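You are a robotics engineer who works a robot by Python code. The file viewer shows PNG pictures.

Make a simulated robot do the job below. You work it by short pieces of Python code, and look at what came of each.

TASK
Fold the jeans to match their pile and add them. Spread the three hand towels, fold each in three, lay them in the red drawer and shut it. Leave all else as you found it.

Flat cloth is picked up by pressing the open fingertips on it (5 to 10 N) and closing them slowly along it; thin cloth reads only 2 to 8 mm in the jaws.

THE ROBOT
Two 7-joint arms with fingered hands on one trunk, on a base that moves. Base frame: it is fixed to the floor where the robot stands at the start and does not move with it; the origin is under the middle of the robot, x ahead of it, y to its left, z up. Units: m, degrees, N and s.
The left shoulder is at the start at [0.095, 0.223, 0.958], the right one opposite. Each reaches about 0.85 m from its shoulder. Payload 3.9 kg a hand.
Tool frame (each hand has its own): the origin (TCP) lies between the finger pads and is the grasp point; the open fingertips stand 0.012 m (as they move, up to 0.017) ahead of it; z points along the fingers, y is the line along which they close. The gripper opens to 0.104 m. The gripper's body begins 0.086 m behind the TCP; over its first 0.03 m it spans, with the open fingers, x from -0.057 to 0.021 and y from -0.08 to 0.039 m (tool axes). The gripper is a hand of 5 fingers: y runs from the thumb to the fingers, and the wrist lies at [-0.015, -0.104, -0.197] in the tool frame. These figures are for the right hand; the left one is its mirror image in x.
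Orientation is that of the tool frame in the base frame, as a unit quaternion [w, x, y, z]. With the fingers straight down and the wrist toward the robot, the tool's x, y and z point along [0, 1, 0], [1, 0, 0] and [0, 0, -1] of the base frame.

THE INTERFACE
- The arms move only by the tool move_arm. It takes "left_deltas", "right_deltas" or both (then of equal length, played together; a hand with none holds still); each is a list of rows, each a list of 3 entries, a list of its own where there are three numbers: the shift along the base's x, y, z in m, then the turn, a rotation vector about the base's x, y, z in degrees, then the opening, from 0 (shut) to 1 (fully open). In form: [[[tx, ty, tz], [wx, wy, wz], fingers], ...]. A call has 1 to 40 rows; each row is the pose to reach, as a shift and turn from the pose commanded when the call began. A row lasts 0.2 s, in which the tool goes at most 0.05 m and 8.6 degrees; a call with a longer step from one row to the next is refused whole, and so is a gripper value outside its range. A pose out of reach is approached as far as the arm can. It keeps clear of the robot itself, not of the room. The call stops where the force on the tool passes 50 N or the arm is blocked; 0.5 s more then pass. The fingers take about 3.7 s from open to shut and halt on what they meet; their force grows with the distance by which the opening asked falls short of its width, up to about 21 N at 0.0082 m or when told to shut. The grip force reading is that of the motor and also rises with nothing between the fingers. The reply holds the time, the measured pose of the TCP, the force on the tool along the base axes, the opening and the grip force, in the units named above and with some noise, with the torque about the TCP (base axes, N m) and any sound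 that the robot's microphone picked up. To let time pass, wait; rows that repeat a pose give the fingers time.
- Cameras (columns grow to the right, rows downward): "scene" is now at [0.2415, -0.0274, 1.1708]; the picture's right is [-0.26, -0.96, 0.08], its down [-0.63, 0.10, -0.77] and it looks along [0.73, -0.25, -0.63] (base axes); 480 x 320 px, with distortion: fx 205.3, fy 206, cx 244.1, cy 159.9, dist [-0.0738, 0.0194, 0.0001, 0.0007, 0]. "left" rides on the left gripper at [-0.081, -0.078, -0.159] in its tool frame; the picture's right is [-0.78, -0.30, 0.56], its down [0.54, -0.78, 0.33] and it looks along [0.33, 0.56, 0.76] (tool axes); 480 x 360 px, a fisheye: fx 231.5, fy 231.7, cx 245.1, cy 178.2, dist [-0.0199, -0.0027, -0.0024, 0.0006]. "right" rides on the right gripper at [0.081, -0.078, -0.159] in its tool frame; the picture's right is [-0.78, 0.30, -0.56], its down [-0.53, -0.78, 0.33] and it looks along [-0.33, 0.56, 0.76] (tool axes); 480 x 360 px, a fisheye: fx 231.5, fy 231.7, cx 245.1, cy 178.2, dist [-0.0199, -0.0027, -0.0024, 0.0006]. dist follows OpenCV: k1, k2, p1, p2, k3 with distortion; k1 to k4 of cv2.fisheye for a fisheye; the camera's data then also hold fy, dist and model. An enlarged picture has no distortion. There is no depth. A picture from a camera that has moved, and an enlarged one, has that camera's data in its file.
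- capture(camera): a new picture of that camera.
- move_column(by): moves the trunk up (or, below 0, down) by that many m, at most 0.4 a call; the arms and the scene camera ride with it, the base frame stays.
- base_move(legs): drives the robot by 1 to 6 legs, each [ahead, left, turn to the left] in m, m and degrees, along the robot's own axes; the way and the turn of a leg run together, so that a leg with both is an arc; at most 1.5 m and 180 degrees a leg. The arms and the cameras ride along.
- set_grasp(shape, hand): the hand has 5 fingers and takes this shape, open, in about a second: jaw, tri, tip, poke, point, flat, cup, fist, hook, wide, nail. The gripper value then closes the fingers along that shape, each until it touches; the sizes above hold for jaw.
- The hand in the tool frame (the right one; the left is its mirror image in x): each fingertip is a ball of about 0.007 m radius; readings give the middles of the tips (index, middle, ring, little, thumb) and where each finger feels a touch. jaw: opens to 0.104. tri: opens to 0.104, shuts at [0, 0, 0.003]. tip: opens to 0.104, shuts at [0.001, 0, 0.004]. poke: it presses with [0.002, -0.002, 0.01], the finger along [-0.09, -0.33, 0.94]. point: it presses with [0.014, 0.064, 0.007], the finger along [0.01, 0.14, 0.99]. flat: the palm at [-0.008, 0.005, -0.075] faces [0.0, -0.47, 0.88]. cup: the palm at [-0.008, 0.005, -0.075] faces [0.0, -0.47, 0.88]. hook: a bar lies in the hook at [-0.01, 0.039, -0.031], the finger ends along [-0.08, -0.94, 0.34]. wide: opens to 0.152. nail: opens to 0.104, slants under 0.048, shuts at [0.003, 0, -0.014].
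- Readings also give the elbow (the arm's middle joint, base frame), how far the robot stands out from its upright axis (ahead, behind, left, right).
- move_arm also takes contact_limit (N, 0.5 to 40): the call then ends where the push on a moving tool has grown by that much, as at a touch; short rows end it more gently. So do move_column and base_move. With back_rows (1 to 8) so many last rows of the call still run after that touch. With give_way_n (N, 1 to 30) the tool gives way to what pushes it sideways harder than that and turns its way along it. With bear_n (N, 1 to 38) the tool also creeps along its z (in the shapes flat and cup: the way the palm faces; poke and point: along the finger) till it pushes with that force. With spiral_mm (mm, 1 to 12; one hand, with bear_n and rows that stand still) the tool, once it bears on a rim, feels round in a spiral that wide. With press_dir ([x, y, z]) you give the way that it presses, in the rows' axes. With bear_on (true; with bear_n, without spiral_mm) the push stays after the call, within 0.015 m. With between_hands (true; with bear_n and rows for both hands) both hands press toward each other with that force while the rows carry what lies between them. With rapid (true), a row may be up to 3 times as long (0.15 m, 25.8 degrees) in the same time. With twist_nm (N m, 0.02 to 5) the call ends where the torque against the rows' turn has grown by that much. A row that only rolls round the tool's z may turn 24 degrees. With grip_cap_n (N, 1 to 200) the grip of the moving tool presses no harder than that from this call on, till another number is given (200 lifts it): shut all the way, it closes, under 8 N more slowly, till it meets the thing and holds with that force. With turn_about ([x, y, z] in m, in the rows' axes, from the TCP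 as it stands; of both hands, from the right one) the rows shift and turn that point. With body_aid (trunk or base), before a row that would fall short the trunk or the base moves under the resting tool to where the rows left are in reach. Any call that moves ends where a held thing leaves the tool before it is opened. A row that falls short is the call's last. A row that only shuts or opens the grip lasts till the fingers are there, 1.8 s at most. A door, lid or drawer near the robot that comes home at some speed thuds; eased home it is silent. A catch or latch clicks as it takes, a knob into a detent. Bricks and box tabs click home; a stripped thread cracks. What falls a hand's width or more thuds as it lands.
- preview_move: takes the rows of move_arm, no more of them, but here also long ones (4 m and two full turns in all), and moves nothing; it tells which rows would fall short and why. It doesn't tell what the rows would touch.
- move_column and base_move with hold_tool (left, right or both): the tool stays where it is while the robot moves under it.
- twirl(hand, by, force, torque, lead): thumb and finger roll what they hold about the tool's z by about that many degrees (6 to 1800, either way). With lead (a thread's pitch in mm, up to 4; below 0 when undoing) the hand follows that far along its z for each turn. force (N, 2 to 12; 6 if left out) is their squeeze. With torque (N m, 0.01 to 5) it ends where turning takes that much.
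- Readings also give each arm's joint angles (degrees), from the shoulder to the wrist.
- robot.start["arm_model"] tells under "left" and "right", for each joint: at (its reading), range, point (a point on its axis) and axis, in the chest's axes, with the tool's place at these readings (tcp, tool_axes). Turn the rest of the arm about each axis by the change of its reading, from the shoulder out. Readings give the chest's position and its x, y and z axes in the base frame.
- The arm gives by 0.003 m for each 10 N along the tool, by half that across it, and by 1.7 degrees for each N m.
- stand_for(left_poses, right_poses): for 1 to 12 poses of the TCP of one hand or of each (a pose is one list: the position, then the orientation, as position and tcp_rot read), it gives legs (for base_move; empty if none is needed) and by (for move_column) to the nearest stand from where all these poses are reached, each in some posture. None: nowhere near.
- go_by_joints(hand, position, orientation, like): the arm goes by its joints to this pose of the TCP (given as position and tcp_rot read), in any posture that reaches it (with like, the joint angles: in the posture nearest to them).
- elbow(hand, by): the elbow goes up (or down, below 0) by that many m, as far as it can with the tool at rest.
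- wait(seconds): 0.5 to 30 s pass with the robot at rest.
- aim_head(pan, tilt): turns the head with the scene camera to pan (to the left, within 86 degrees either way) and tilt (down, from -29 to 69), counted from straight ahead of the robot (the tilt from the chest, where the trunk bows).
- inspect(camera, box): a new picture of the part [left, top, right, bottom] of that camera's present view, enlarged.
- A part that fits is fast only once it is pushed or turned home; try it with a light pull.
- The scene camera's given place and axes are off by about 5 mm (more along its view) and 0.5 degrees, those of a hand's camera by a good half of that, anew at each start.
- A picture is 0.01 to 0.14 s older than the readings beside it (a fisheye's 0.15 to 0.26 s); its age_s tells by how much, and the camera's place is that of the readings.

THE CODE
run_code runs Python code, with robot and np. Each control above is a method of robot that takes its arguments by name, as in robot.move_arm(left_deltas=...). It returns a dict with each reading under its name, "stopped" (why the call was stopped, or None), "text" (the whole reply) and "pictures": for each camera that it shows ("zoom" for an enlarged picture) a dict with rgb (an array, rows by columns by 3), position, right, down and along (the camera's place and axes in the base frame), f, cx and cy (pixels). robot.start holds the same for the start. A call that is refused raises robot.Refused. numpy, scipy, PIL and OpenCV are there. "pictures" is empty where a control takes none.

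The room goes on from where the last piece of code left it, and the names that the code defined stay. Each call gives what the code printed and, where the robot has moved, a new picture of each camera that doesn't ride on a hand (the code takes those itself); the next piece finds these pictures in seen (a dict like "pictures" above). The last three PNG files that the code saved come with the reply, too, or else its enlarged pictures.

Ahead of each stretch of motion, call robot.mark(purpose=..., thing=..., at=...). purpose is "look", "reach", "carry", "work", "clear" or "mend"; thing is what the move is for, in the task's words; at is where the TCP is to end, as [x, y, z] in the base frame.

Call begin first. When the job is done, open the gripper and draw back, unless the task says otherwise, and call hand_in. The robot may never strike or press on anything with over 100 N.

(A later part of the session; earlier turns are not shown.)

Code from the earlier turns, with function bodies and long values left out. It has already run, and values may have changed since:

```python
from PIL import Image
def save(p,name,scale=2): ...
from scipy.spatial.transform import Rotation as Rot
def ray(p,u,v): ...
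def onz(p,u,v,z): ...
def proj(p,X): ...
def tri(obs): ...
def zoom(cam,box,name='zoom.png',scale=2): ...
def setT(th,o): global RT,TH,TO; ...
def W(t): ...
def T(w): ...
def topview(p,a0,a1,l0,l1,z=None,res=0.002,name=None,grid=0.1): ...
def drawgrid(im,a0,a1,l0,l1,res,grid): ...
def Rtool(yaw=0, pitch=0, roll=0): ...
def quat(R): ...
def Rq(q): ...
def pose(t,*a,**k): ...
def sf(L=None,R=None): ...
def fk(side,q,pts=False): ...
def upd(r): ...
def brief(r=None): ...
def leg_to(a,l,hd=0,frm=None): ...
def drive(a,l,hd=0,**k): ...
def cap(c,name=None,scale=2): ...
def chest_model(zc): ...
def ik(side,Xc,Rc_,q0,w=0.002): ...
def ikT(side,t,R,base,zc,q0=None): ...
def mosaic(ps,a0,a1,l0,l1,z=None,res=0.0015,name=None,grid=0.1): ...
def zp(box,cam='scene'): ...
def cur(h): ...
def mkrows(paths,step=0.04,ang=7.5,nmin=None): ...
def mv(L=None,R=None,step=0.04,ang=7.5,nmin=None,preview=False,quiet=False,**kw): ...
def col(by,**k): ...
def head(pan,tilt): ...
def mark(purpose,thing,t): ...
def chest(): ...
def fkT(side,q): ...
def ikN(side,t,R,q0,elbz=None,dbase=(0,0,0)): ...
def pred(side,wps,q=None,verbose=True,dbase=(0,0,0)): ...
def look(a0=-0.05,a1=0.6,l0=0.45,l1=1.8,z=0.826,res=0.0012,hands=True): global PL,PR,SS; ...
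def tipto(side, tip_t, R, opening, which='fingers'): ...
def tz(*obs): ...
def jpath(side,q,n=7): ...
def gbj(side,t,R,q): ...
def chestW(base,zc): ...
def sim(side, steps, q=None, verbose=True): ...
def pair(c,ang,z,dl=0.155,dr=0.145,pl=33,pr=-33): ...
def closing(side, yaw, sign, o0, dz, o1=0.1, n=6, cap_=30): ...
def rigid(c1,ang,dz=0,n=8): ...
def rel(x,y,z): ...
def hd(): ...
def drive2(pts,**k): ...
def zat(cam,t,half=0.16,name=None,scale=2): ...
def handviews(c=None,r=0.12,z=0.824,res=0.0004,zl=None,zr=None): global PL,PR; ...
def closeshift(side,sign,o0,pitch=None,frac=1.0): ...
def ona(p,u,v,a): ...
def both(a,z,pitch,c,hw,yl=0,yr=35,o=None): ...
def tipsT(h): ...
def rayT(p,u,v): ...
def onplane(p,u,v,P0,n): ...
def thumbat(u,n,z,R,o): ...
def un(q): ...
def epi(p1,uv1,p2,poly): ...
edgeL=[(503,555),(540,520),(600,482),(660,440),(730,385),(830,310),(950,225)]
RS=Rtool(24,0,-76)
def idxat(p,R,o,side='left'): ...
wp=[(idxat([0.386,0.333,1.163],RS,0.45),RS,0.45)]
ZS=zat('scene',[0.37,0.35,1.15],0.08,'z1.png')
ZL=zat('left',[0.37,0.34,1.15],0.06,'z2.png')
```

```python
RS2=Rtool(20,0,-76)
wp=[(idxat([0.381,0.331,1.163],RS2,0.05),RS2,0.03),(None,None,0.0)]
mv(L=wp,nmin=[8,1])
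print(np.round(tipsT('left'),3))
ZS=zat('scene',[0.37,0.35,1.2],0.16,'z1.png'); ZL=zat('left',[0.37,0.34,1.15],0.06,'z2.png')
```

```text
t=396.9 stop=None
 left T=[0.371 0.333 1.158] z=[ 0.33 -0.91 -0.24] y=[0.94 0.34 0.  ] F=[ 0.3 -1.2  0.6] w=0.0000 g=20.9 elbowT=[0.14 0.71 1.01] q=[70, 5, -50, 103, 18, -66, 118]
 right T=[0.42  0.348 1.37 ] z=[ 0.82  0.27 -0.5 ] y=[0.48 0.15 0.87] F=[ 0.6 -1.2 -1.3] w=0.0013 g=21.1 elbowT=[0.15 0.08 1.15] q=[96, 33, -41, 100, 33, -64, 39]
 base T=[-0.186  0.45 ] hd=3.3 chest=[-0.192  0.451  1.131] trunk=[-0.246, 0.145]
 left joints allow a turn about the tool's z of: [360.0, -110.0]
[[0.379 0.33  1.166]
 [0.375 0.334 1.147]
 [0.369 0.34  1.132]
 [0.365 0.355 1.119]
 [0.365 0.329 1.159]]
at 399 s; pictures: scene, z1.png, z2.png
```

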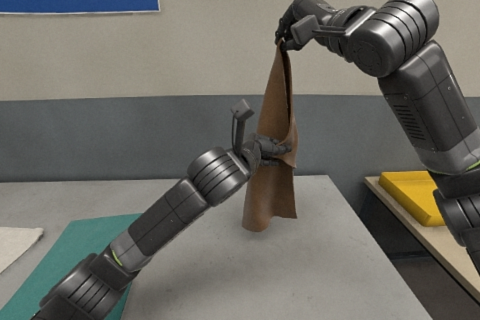

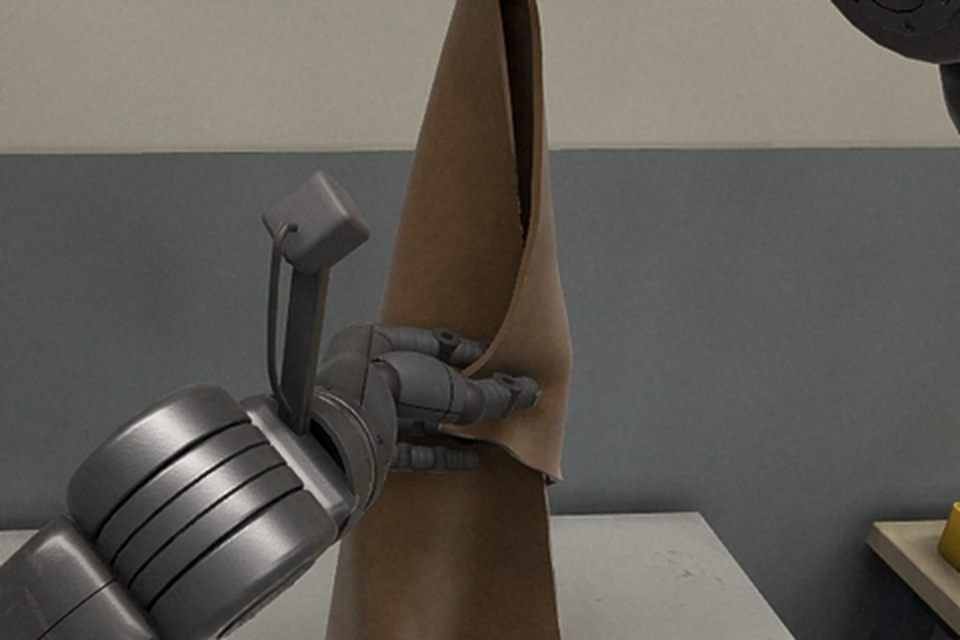

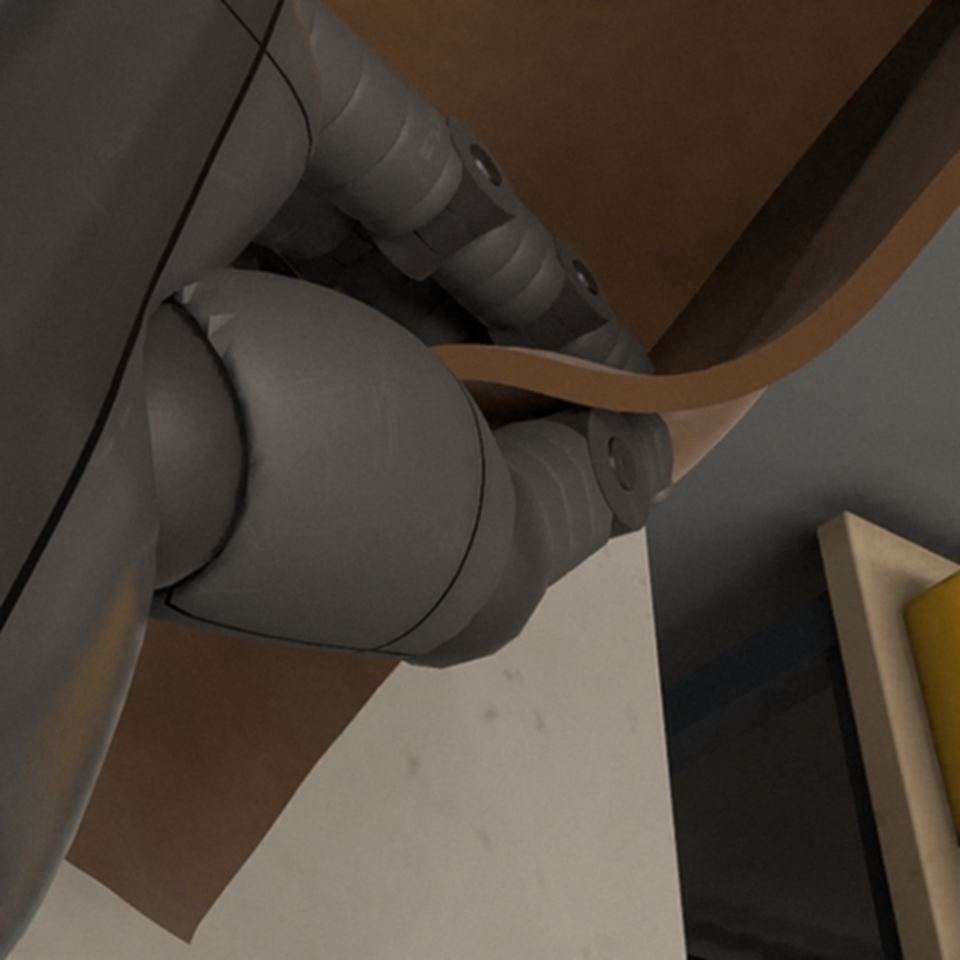

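```python
SS=cap('scene'); print('long corner',T(tri([(SS,297,219),(ZL,95,471)])[0]).round(3),tri([(SS,297,219),(ZL,95,471)])[1])
from scipy.spatial.transform import Slerp
pR=cur('right')[0]; pL,RL0=cur('left')
RL1=Rtool(-10,56,0); sl=Slerp([0,1],Rot.from_matrix([RL0,RL1]))
pR1=np.array([0.44,0.335,1.345])
Lw=[];Rw=[]
d0=pL-pR; r0=np.linalg.norm(d0); d1=np.array([0,1.,0])
om=np.arccos(d0@d1/r0)
for f in np.linspace(0,1,7)[1:]:
    d=(np.sin((1-f)*om)*d0/r0+np.sin(f*om)*d1)/np.sin(om); pr=pR+f*(pR1-pR)
    Lw.append((pr+d*(r0+(0.212-r0)*f),sl(f).as_matrix(),None)); Rw.append((pr,Rtool(18-8*f,60),None))
pred('left',Lw); pred('right',Rw[-1:])
mv(L=Lw,R=Rw,step=0.025,preview=True)
```

```text
long corner [0.386 0.264 0.918] [0.0012909872883990826, 0.0012909872883989674]
left [0.376 0.39  1.159] q [ 74  15 -51 108  22 -68 110] err 0.0 0.0 elbow [0.134 0.761 1.025]
left [0.384 0.443 1.175] q [ 78  22 -52 110  25 -69 100] err 0.0 0.0 elbow [0.128 0.802 1.054]
left [0.395 0.488 1.204] q [ 84  28 -53 109  28 -69  90] err 0.0 0.0 elbow [0.121 0.83  1.088]
left [0.408 0.522 1.245] q [ 92  30 -55 106  30 -68  78] err 0.0 0.0 elbow [0.116 0.844 1.124]
left [0.424 0.542 1.293] q [ 99  30 -58 100  30 -66  66] err 0.0 0.0 elbow [0.115 0.842 1.162]
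left [0.44  0.547 1.345] q [106  27 -61  92  30 -63  54] err 0.0 0.0 elbow [0.116 0.827 1.2  ]
right [0.44  0.335 1.345] q [ 94  33 -44 101  23 -67  44] err 0.0 0.0 elbow [0.149 0.081 1.138]
18 rows: every row is in reach
left fingertips at the last pose, as now bent (base frame): [[1.037, -0.159, 1.348], [1.039, -0.146, 1.345], [1.042, -0.13, 1.345], [1.04, -0.112, 1.354], [1.03, -0.154, 1.339]]
right fingertips at the last pose, as now bent (base frame): [[0.995, -0.352, 1.352], [0.986, -0.371, 1.346], [0.986, -0.388, 1.348], [0.976, -0.402, 1.355], [0.986, -0.359, 1.343]]
at 400 s; pictures: scene
```

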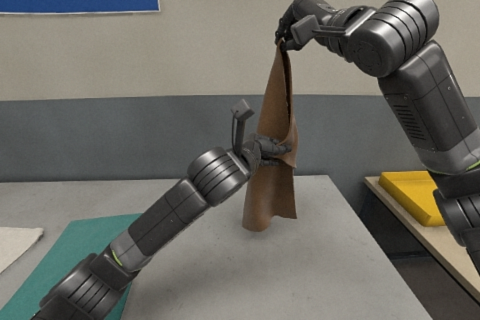

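```python
mark('work','brown towel: open it out between the hands',[0.44,0.547,1.345])
mv(L=Lw,R=Rw,step=0.025)
robot.wait(seconds=0.8)
SS=cap('scene','scene.png'); PL=cap('left'); PR=cap('right'); Image.fromarray(np.hstack([PL['rgb'],PR['rgb']])).resize((1440,540),Image.LANCZOS).save('hands.png')
ZR=zat('right',cur('right')[0]-[0,0,0.02],0.07,'z3.png')
```

```text
t=403.8 stop=None
 left T=[0.44  0.547 1.345] z=[ 0.81 -0.15 -0.56] y=[ 0.55 -0.1   0.83] F=[-0.5 -1.1  0.2] w=0.0000 g=21.0 elbowT=[0.11 0.83 1.2 ] q=[107, 27, -61, 92, 30, -62, 54]
 right T=[0.441 0.336 1.345] z=[ 0.85  0.15 -0.5 ] y=[0.49 0.08 0.87] F=[ 0.8 -1.2 -0.6] w=0.0013 g=21.1 elbowT=[0.15 0.08 1.14] q=[93, 32, -43, 101, 22, -67, 44]
 base T=[-0.186  0.45 ] hd=3.3 chest=[-0.192  0.452  1.13 ] trunk=[-0.246, 0.145]
 left joints allow a turn about the tool's z of: [120.0, -130.0] | right joints allow a turn about the tool's z of: [80.0, -190.0]
at 408 s; pictures: scene, scene.png, hands.png, z3.png
```

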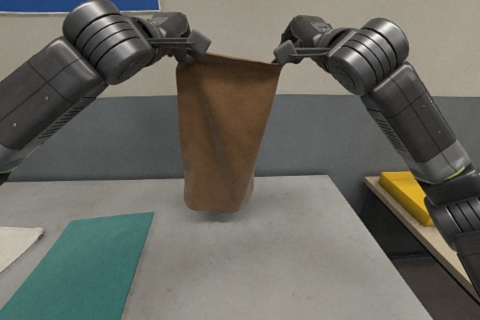

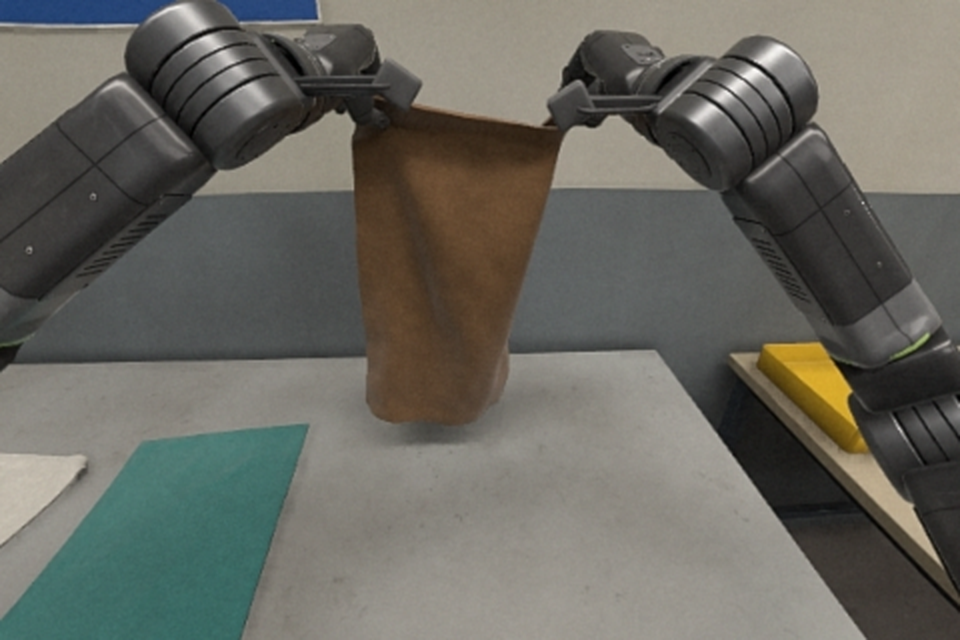

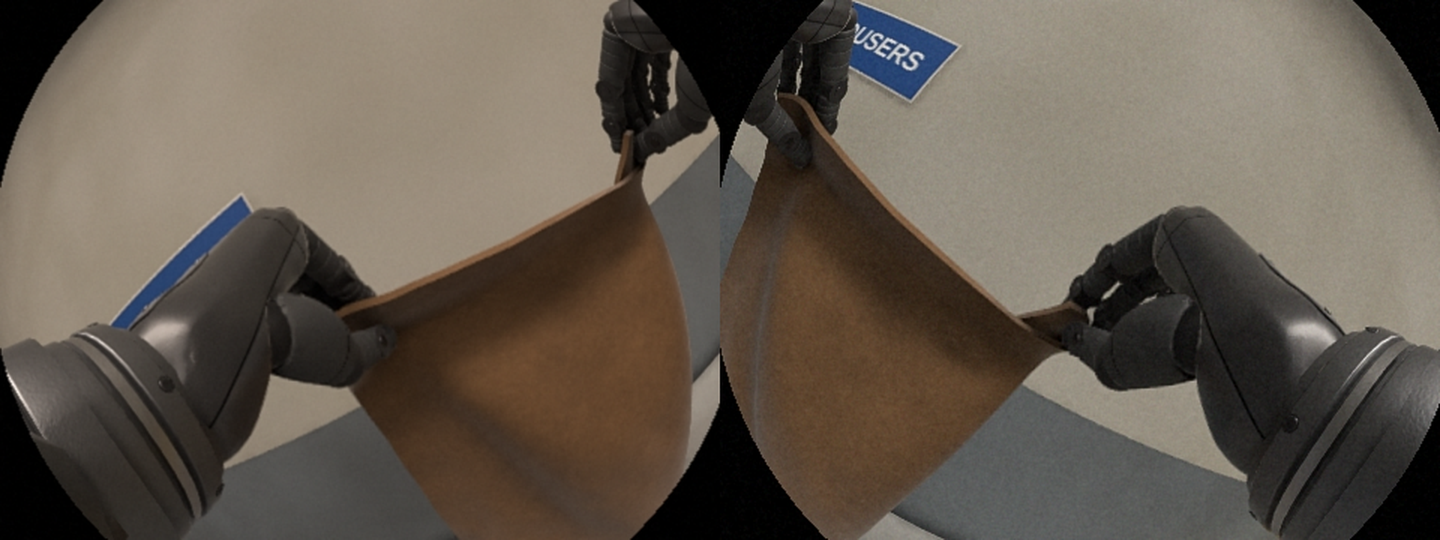

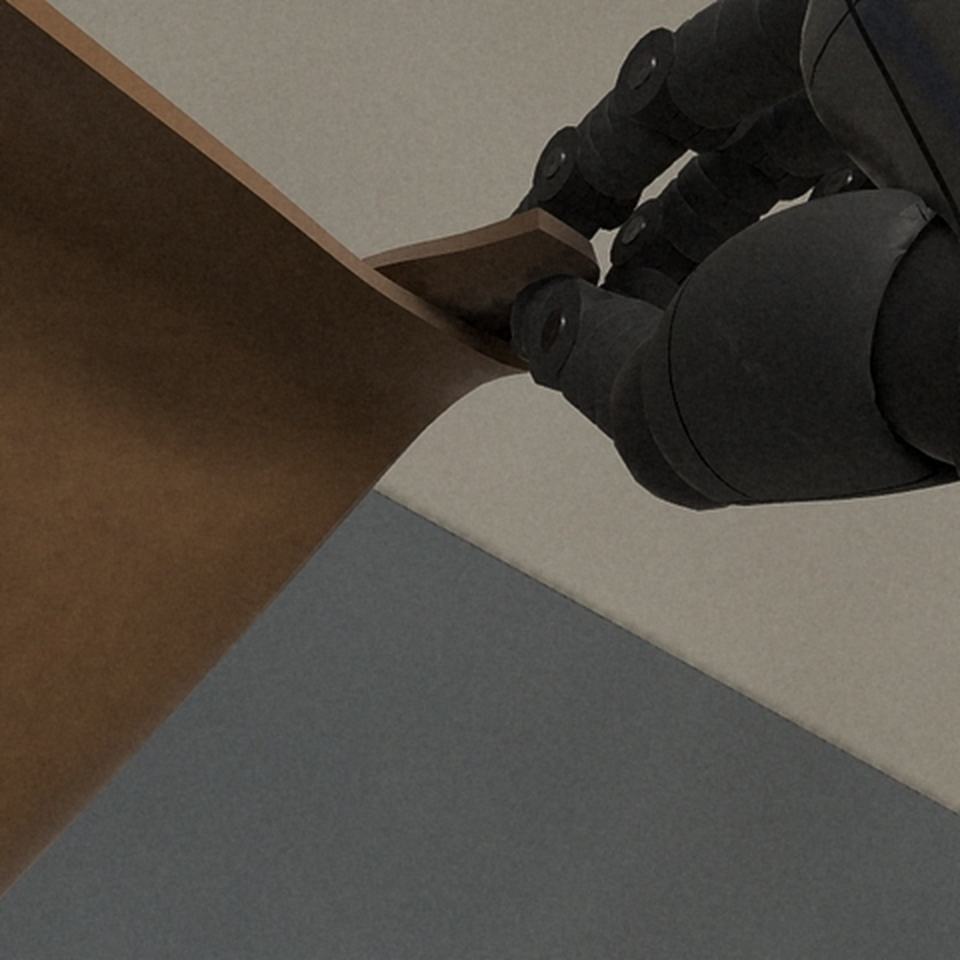

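```python
ZS=zat('scene',[0.44,0.44,0.96],0.15,'z1.png')
for uv in ((367,400),(420,423),(470,422),(510,360),(352,150),(560,135)):
    q=T(ona(SS,uv[0]/2,uv[1]/2,0.44)) if False else None
    o=T(SS['position']); X=onz(SS,uv[0]/2,uv[1]/2,0.5 if uv[1]>200 else 1.5); d=T(X)-o
    print(uv,[(o+d*(a-o[0])/d[0]).round(3) for a in (0.42,0.48)])
```

```text
(367, 400) [array([0.42 , 0.601, 0.973]), array([0.48 , 0.62 , 0.924])]
(420, 423) [array([0.42 , 0.526, 0.927]), array([0.48 , 0.536, 0.871])]
(470, 422) [array([0.42 , 0.45 , 0.926]), array([0.48 , 0.45 , 0.871])]
(510, 360) [array([0.42 , 0.392, 1.039]), array([0.48 , 0.385, 0.998])]
(352, 150) [array([0.42 , 0.573, 1.316]), array([0.48 , 0.588, 1.31 ])]
(560, 135) [array([0.42 , 0.347, 1.331]), array([0.48 , 0.334, 1.327])]
at 410 s; pictures: z1.png
```

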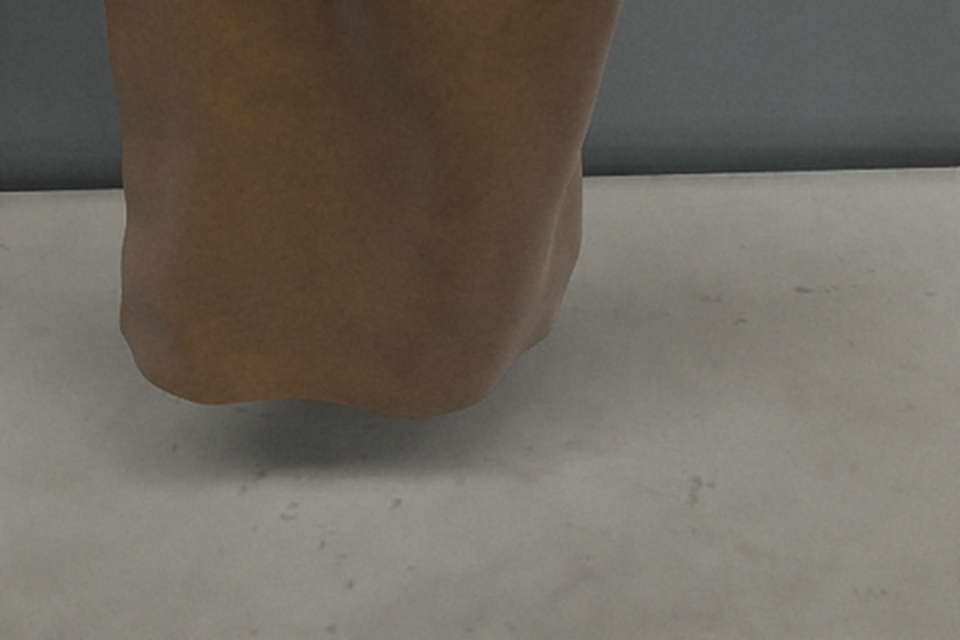

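```python
def two(a,z,c,pl,pr,yl,yr,hw=0.107): return ([a,c+hw,z],Rtool(yl,pl),None),([a,c-hw,z],Rtool(yr,pr),None)
S=[two(0.585,1.335,0.42,56,56,-12,5),two(0.575,1.275,0.42,52,50,-14,0),two(0.47,1.15,0.435,44,36,-16,-5),two(0.33,1.0,0.45,34,20,-18,-8)]
Lw=[s[0] for s in S]; Rw=[s[1] for s in S]
pred('left',Lw); pred('right',Rw)
mv(L=Lw,R=Rw,step=0.022,preview=True)
for l_,r_ in S:
    cl=np.array(l_[0])+RT.T@(l_[1]@[-0.081,-0.078,-0.159]); cr=np.array(r_[0])+RT.T@(r_[1]@[0.081,-0.078,-0.159]); print(np.round(cl-cr,3))
```

```text
left [0.585 0.527 1.335] q [108   9 -65  48  36 -35  39] err 0.0 0.0 elbow [0.146 0.73  1.214]
left [0.575 0.527 1.275] q [103  14 -66  58  35 -38  42] err 0.0 0.0 elbow [0.147 0.758 1.182]
left [0.47  0.542 1.15 ] q [ 90  32 -67  96  28 -53  55] err 0.0 0.0 elbow [0.113 0.85  1.11 ]
left [0.33  0.557 1.   ] q [ 74  46 -71 127  19 -63  66] err 0.0 0.0 elbow [0.049 0.913 1.047]
right [0.585 0.313 1.335] q [ 99  21 -48  62  22 -48  35] err 0.0 0.0 elbow [0.172 0.145 1.168]
right [0.575 0.313 1.275] q [ 95  22 -50  70  17 -58  41] err 0.0 0.0 elbow [0.172 0.139 1.141]
right [0.47  0.328 1.15 ] q [ 83  29 -51  99  17 -86  53] err 0.0 0.0 elbow [0.156 0.104 1.081]
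right [0.33  0.343 1.   ] q [  67   32  -55  125   19 -108   67] err 0.0 0.0 elbow [0.126 0.087 1.007]
28 rows: every row is in reach
left fingertips at the last pose, as now bent (base frame): [[0.932, -0.127, 1.001], [0.935, -0.113, 0.999], [0.94, -0.098, 1.0], [0.944, -0.082, 1.011], [0.922, -0.12, 0.995]]
right fingertips at the last pose, as now bent (base frame): [[0.893, -0.325, 1.0], [0.877, -0.34, 1.0], [0.873, -0.356, 1.001], [0.865, -0.369, 1.013], [0.879, -0.328, 0.998]]
[-0.007  0.106  0.   ]
[-0.016  0.096 -0.006]
[-0.034  0.088 -0.023]
[-0.056  0.086 -0.035]
at 410 s; pictures: scene
```

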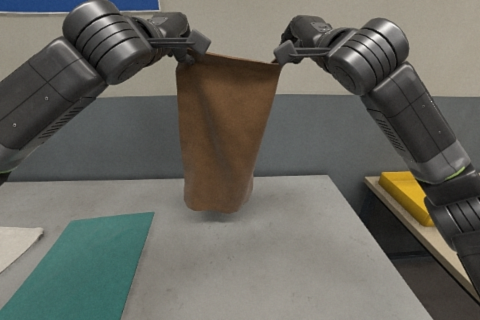

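```python
S=[two(0.57,1.335,0.42,56,56,-12,5),two(0.565,1.275,0.42,52,50,-14,0),two(0.465,1.15,0.435,44,36,-16,-5),two(0.33,1.0,0.45,34,22,-18,-8)]
Lw=[s[0] for s in S]; Rw=[s[1] for s in S]
mark('work','brown towel: lay it out flat',[0.33,0.45,1.0])
mv(L=Lw,R=Rw,step=0.02)
head(-3,42)
look(0.1,0.8,0.1,0.8,res=0.0009)
```

```text
t=417.2 stop=None
 left T=[0.33  0.557 1.   ] z=[ 0.53 -0.17 -0.83] y=[ 0.79 -0.25  0.56] F=[-0.2 -0.2  0.6] w=0.0000 g=20.8 elbowT=[0.05 0.91 1.05] q=[73, 46, -70, 127, 19, -63, 66]
 right T=[0.329 0.343 1.   ] z=[ 0.37 -0.06 -0.93] y=[ 0.92 -0.13  0.37] F=[ 0.2 -0.9 -0.5] w=0.0011 g=21.5 elbowT=[0.13 0.09 1.01] q=[67, 32, -55, 125, 16, -108, 67]
 base T=[-0.186  0.45 ] hd=3.3 chest=[-0.192  0.452  1.13 ] trunk=[-0.246, 0.145]
 left joints allow a turn about the tool's z of: [50.0, -60.0] | right joints allow a turn about the tool's z of: [10.0, -250.0]
at 419 s; pictures: scene, scene.png, top.png, hands.png
```

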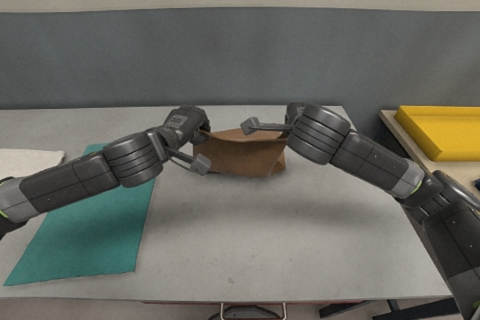

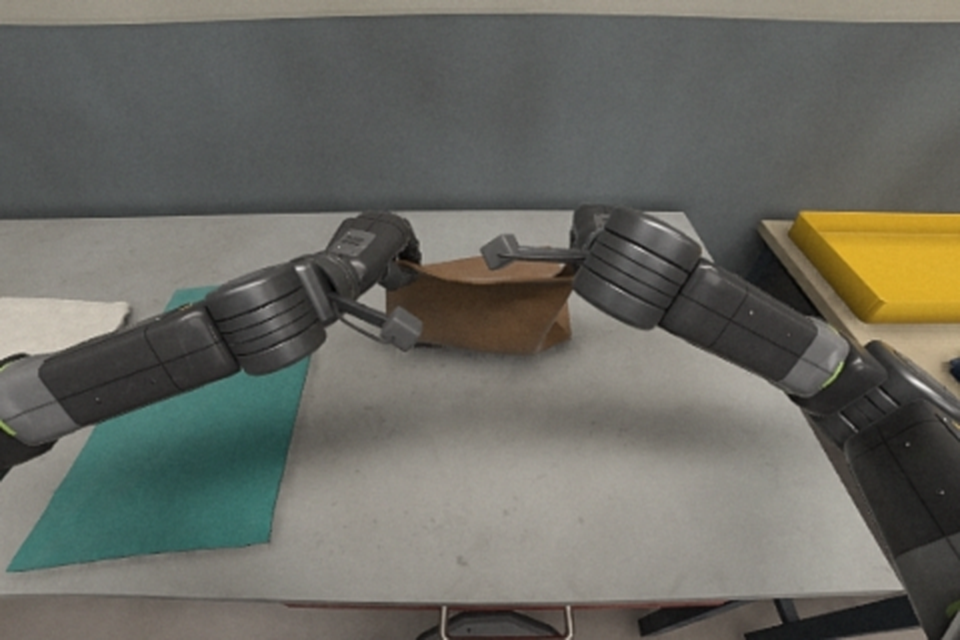

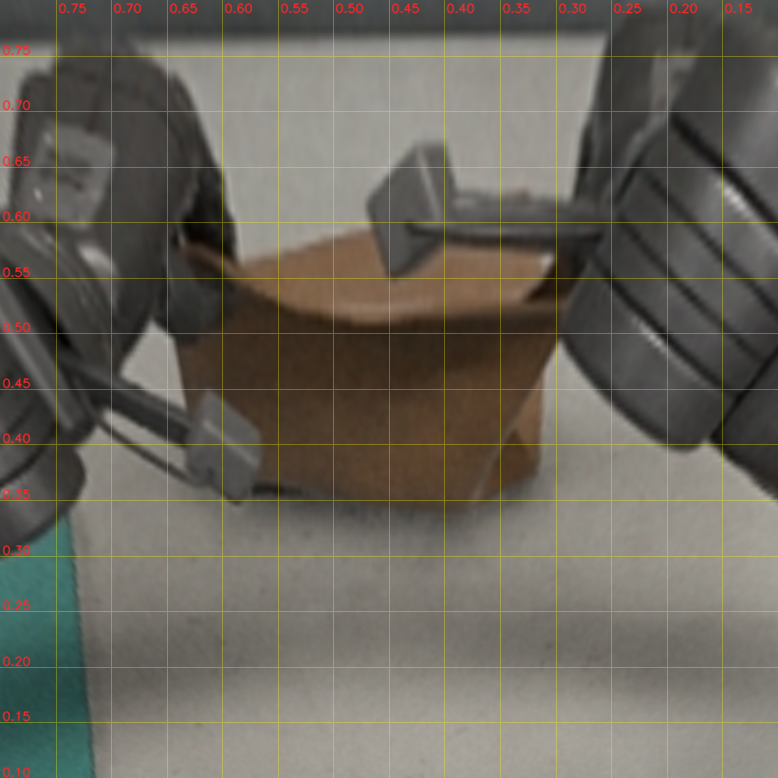

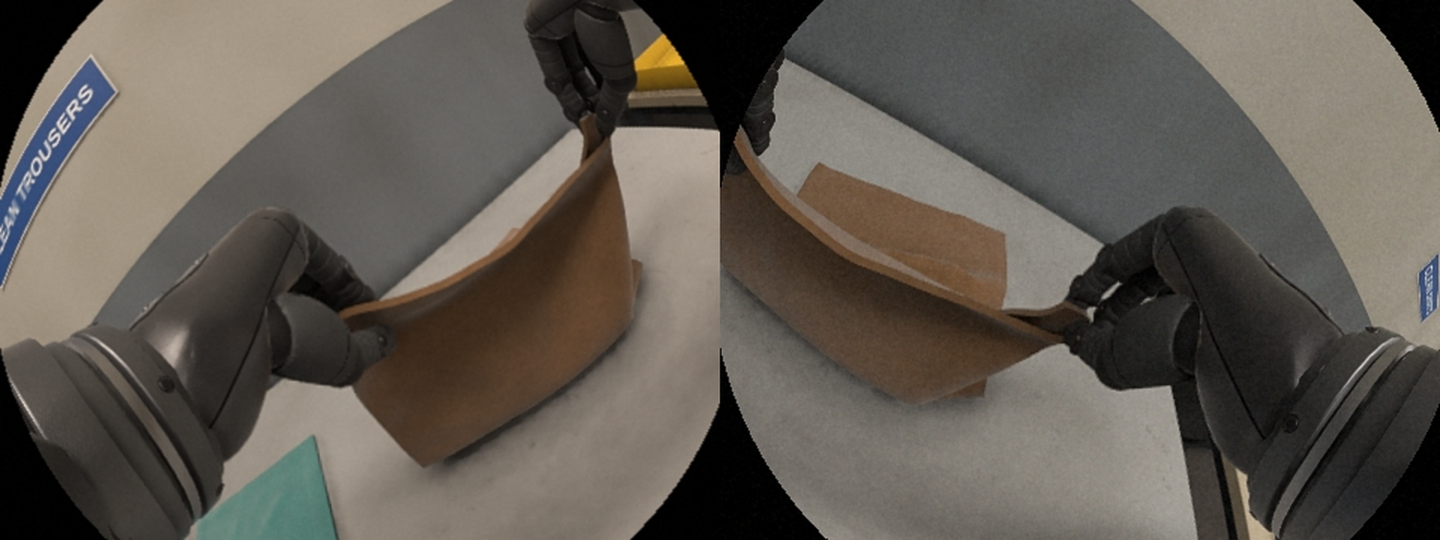

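```python
mark('work','brown towel: lay it out flat',[0.09,0.45,0.85])
drive(-0.325,0.46,1)
S=[two(0.135,0.91,0.45,26,10,-14,-6,0.109),two(0.092,0.85,0.45,18,0,-10,-4,0.110)]
Lw=[s[0] for s in S]; Rw=[s[1] for s in S]
pred('left',Lw); pred('right',Rw)
mv(L=Lw,R=Rw,step=0.02,preview=True)
for l_,r_ in S:
    cl=np.array(l_[0])+RT.T@(l_[1]@[-0.081,-0.078,-0.159]); cr=np.array(r_[0])+RT.T@(r_[1]@[0.081,-0.078,-0.159]); print(np.round(cl-cr,3))
look(0.0,0.7,0.1,0.8,res=0.0009)
```

```text
t=420.6 stop=None
 left T=[0.191 0.547 1.   ] z=[ 0.52 -0.19 -0.83] y=[ 0.78 -0.28  0.56] F=[-0.1 -0.3  0.3] w=0.0000 g=21.2 elbowT=[-0.08  0.91  1.05] q=[73, 46, -70, 127, 19, -63, 66]
 right T=[0.183 0.334 1.   ] z=[ 0.37 -0.07 -0.93] y=[ 0.91 -0.16  0.37] F=[ 0.5 -0.6 -0.5] w=0.0011 g=20.5 elbowT=[-0.03  0.08  1.01] q=[67, 32, -55, 125, 16, -108, 67]
 base T=[-0.327  0.461] hd=1.0 chest=[-0.335  0.462  1.13 ] trunk=[-0.245, 0.146]
left [0.135 0.559 0.91 ] q [ 64  46 -77 133  10 -75  73] err 0.0 0.0 elbow [-0.094  0.913  1.009]
left [0.092 0.56  0.85 ] q [ 58  44 -81 135   7 -82  77] err 0.0 0.0 elbow [-0.1    0.902  0.982]
right [0.135 0.341 0.91 ] q [  57   35  -57  129   21 -104   70] err 0.0 0.0 elbow [-0.065  0.069  0.967]
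right [0.092 0.34  0.85 ] q [  50   38  -58  129   26 -102   71] err 0.0 0.0 elbow [-0.091  0.057  0.946]
10 rows: every row is in reach
left fingertips at the last pose, as now bent (base frame): [[0.701, -0.071, 0.849], [0.701, -0.057, 0.848], [0.705, -0.041, 0.85], [0.709, -0.026, 0.862], [0.689, -0.065, 0.846]]
right fingertips at the last pose, as now bent (base frame): [[0.659, -0.275, 0.846], [0.645, -0.291, 0.85], [0.642, -0.308, 0.85], [0.639, -0.323, 0.862], [0.646, -0.279, 0.849]]
[-0.06   0.082 -0.034]
[-0.063  0.075 -0.032]
at 421 s; pictures: scene, scene.png, top.png, hands.png
```

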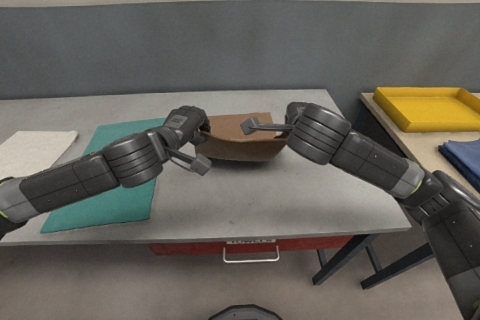

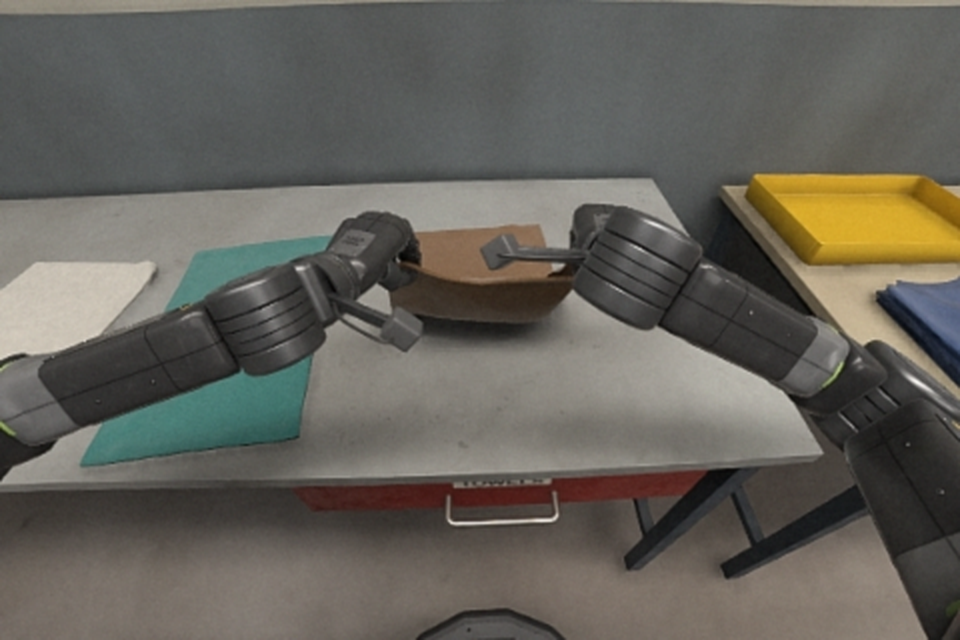

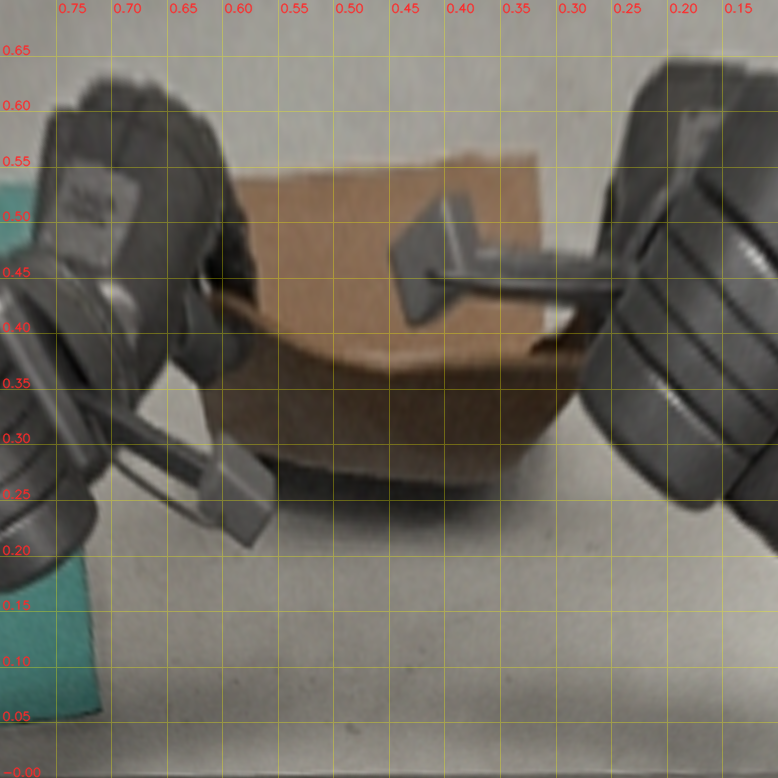

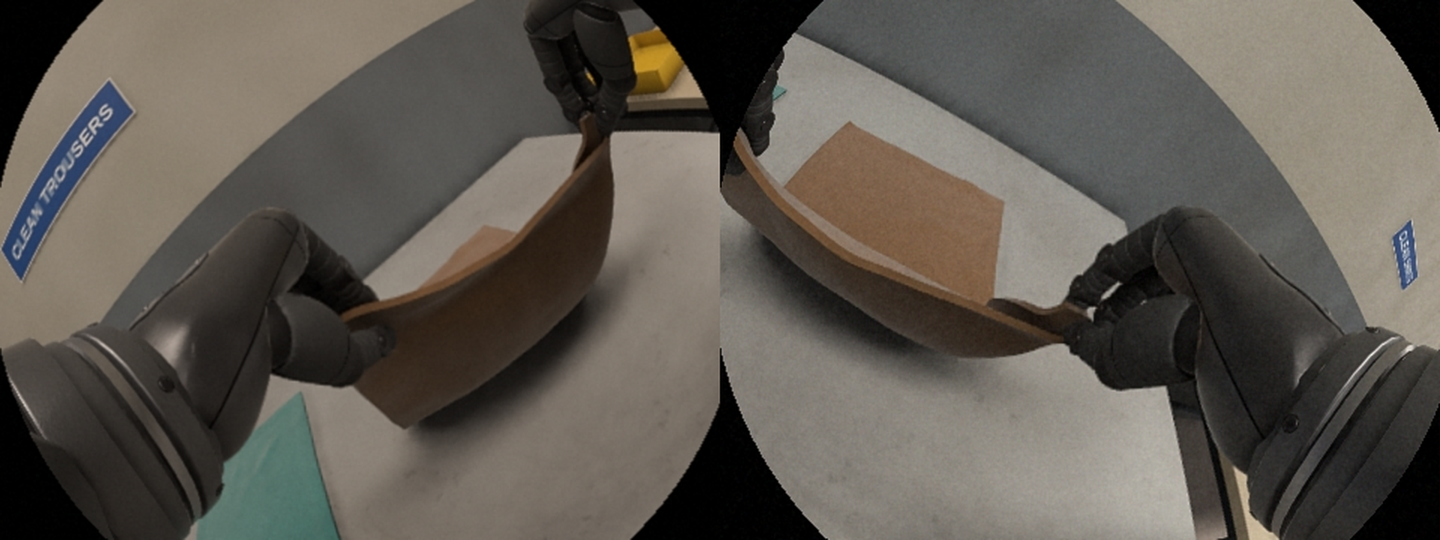

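```python
mv(L=Lw,R=Rw,step=0.02)
handviews(zl=0.835,zr=0.835)
ZR=zat('right',cur('right')[0]+[0.02,0.01,-0.01],0.07,'z3.png')
```

```text
t=424.1 stop=None
 left T=[0.091 0.559 0.85 ] z=[ 0.3  -0.05 -0.95] y=[ 0.94 -0.16  0.31] F=[ 0.4 -0.6  0.3] w=0.0000 g=20.9 elbowT=[-0.1   0.9   0.98] q=[58, 43, -80, 135, 7, -82, 76]
 right T=[0.092 0.34  0.85 ] z=[ 0.   -0.01 -1.  ] y=[ 1.   -0.07  0.  ] F=[-0.1  0.4  0.1] w=0.0011 g=20.9 elbowT=[-0.09  0.06  0.94] q=[49, 37, -57, 129, 25, -103, 70]
 base T=[-0.327  0.461] hd=1.0 chest=[-0.336  0.462  1.13 ] trunk=[-0.245, 0.146]
 left joints allow a turn about the tool's z of: [300.0, -30.0] | right joints allow a turn about the tool's z of: [80.0, -250.0]
at 424 s; pictures: scene, hands.png, t1.png, z3.png
```

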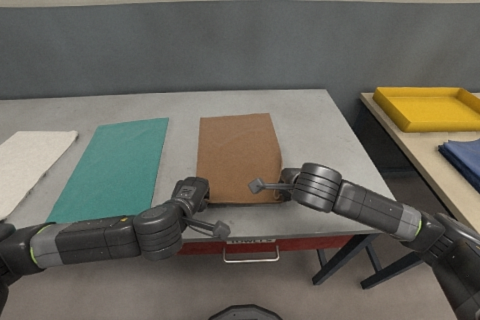

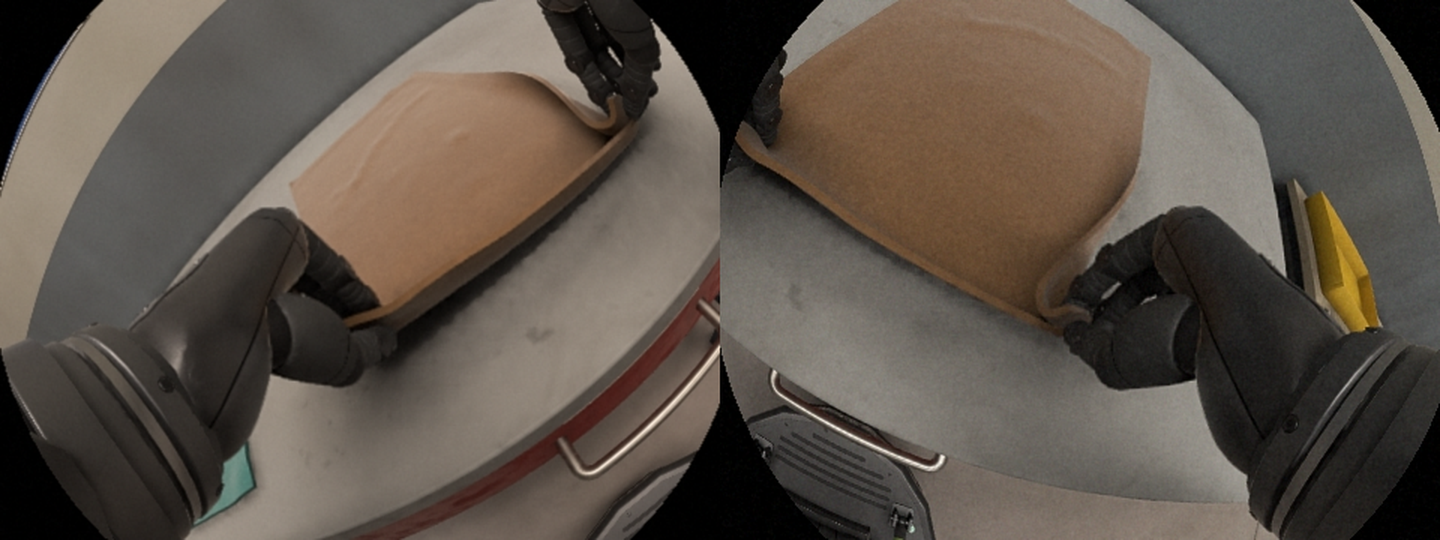

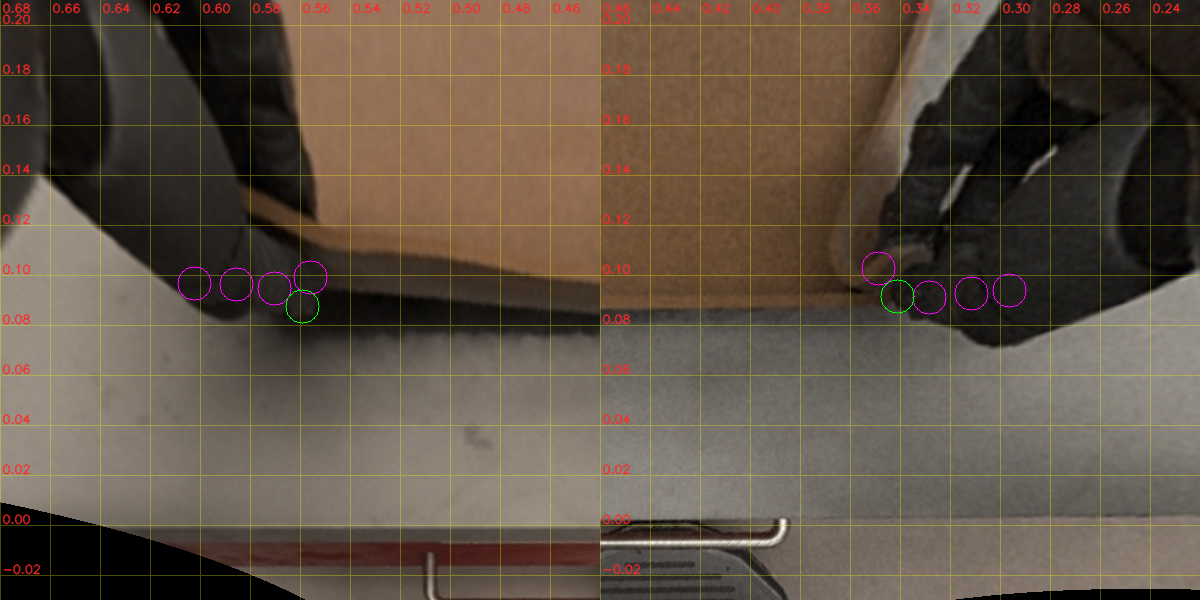

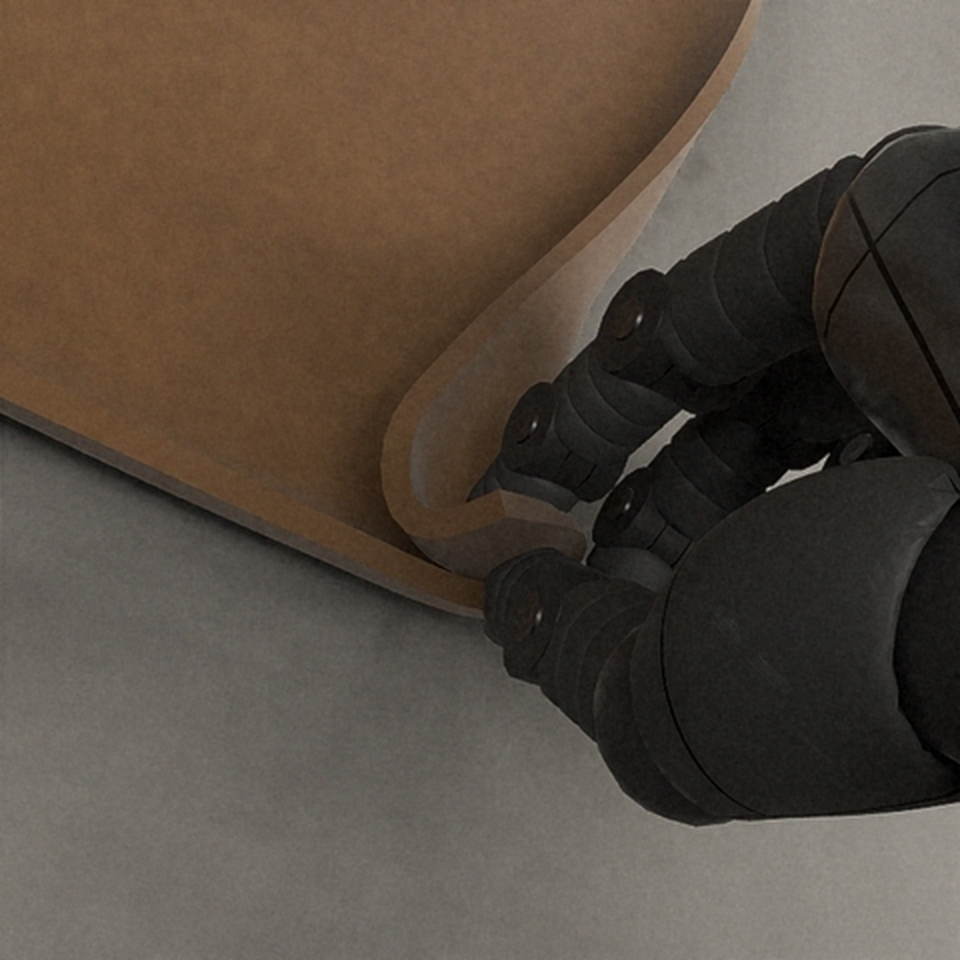

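```python
RL=Rtool(-8,-4)
tL=tipto('left',[0.108,0.562,0.831],RL,0.5)
L=[(tL,RL,0.5),(tL+[-0.015,0,0.004],RL,0.85),(tL+[-0.01,0.01,0.07],Rtool(-6,0),0.85)]
R=[([0.088,0.325,0.853],Rtool(-2,0),0.45),([0.085,0.305,0.875],Rtool(0,0),0.7),([0.08,0.30,0.92],Rtool(4,0),0.7)]
pred('left',L);pred('right',R)
mark('clear','brown towel',[0.07,0.44,0.92])
mv(L=L,R=R,nmin=[9,6,3])
head(0,48)
look(-0.05,0.65,0.15,0.8,res=0.0008)
```

```text
left [0.075 0.564 0.844] q [ 65  40 -74 128  38 -90  71] err 0.0 0.0 elbow [-0.072  0.884  0.999]
left [0.06  0.564 0.848] q [ 64  40 -74 131  38 -92  73] err 0.0 0.0 elbow [-0.074  0.886  0.999]
left [0.065 0.574 0.914] q [ 71  41 -68 135  44 -99  74] err 0.0 0.0 elbow [-0.063  0.89   1.028]
right [0.088 0.325 0.853] q [  49   41  -56  131   28 -100   68] err 0.0 0.0 elbow [-0.103  0.041  0.951]
right [0.085 0.305 0.875] q [ 50  46 -52 134  34 -99  65] err 0.0 0.0 elbow [-0.111  0.021  0.968]
right [0.08 0.3  0.92] q [  55   47  -48  136   43 -101   62] err 0.0 0.0 elbow [-0.101  0.014  0.989]
t=428.2 stop=None
 left T=[0.065 0.574 0.915] z=[ 0.  0. -1.] y=[ 0.99 -0.11  0.  ] F=[ 0.   0.  -0.2] w=0.0912 g=0.2 elbowT=[-0.06  0.89  1.03] q=[70, 41, -67, 135, 44, -98, 73]
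 right T=[0.08 0.3  0.92] z=[-0.  0. -1.] y=[ 1.    0.07 -0.  ] F=[-0.1  0.2 -0.2] w=0.0730 g=0.0 elbowT=[-0.1   0.01  0.99] q=[55, 47, -47, 136, 43, -101, 62]
 base T=[-0.327  0.461] hd=1.0 chest=[-0.336  0.462  1.129] trunk=[-0.245, 0.146]
 left joints allow a turn about the tool's z of: [250.0, -90.0] | right joints allow a turn about the tool's z of: [90.0, -240.0]
at 429 s; pictures: scene, scene.png, top.png, hands.png
```

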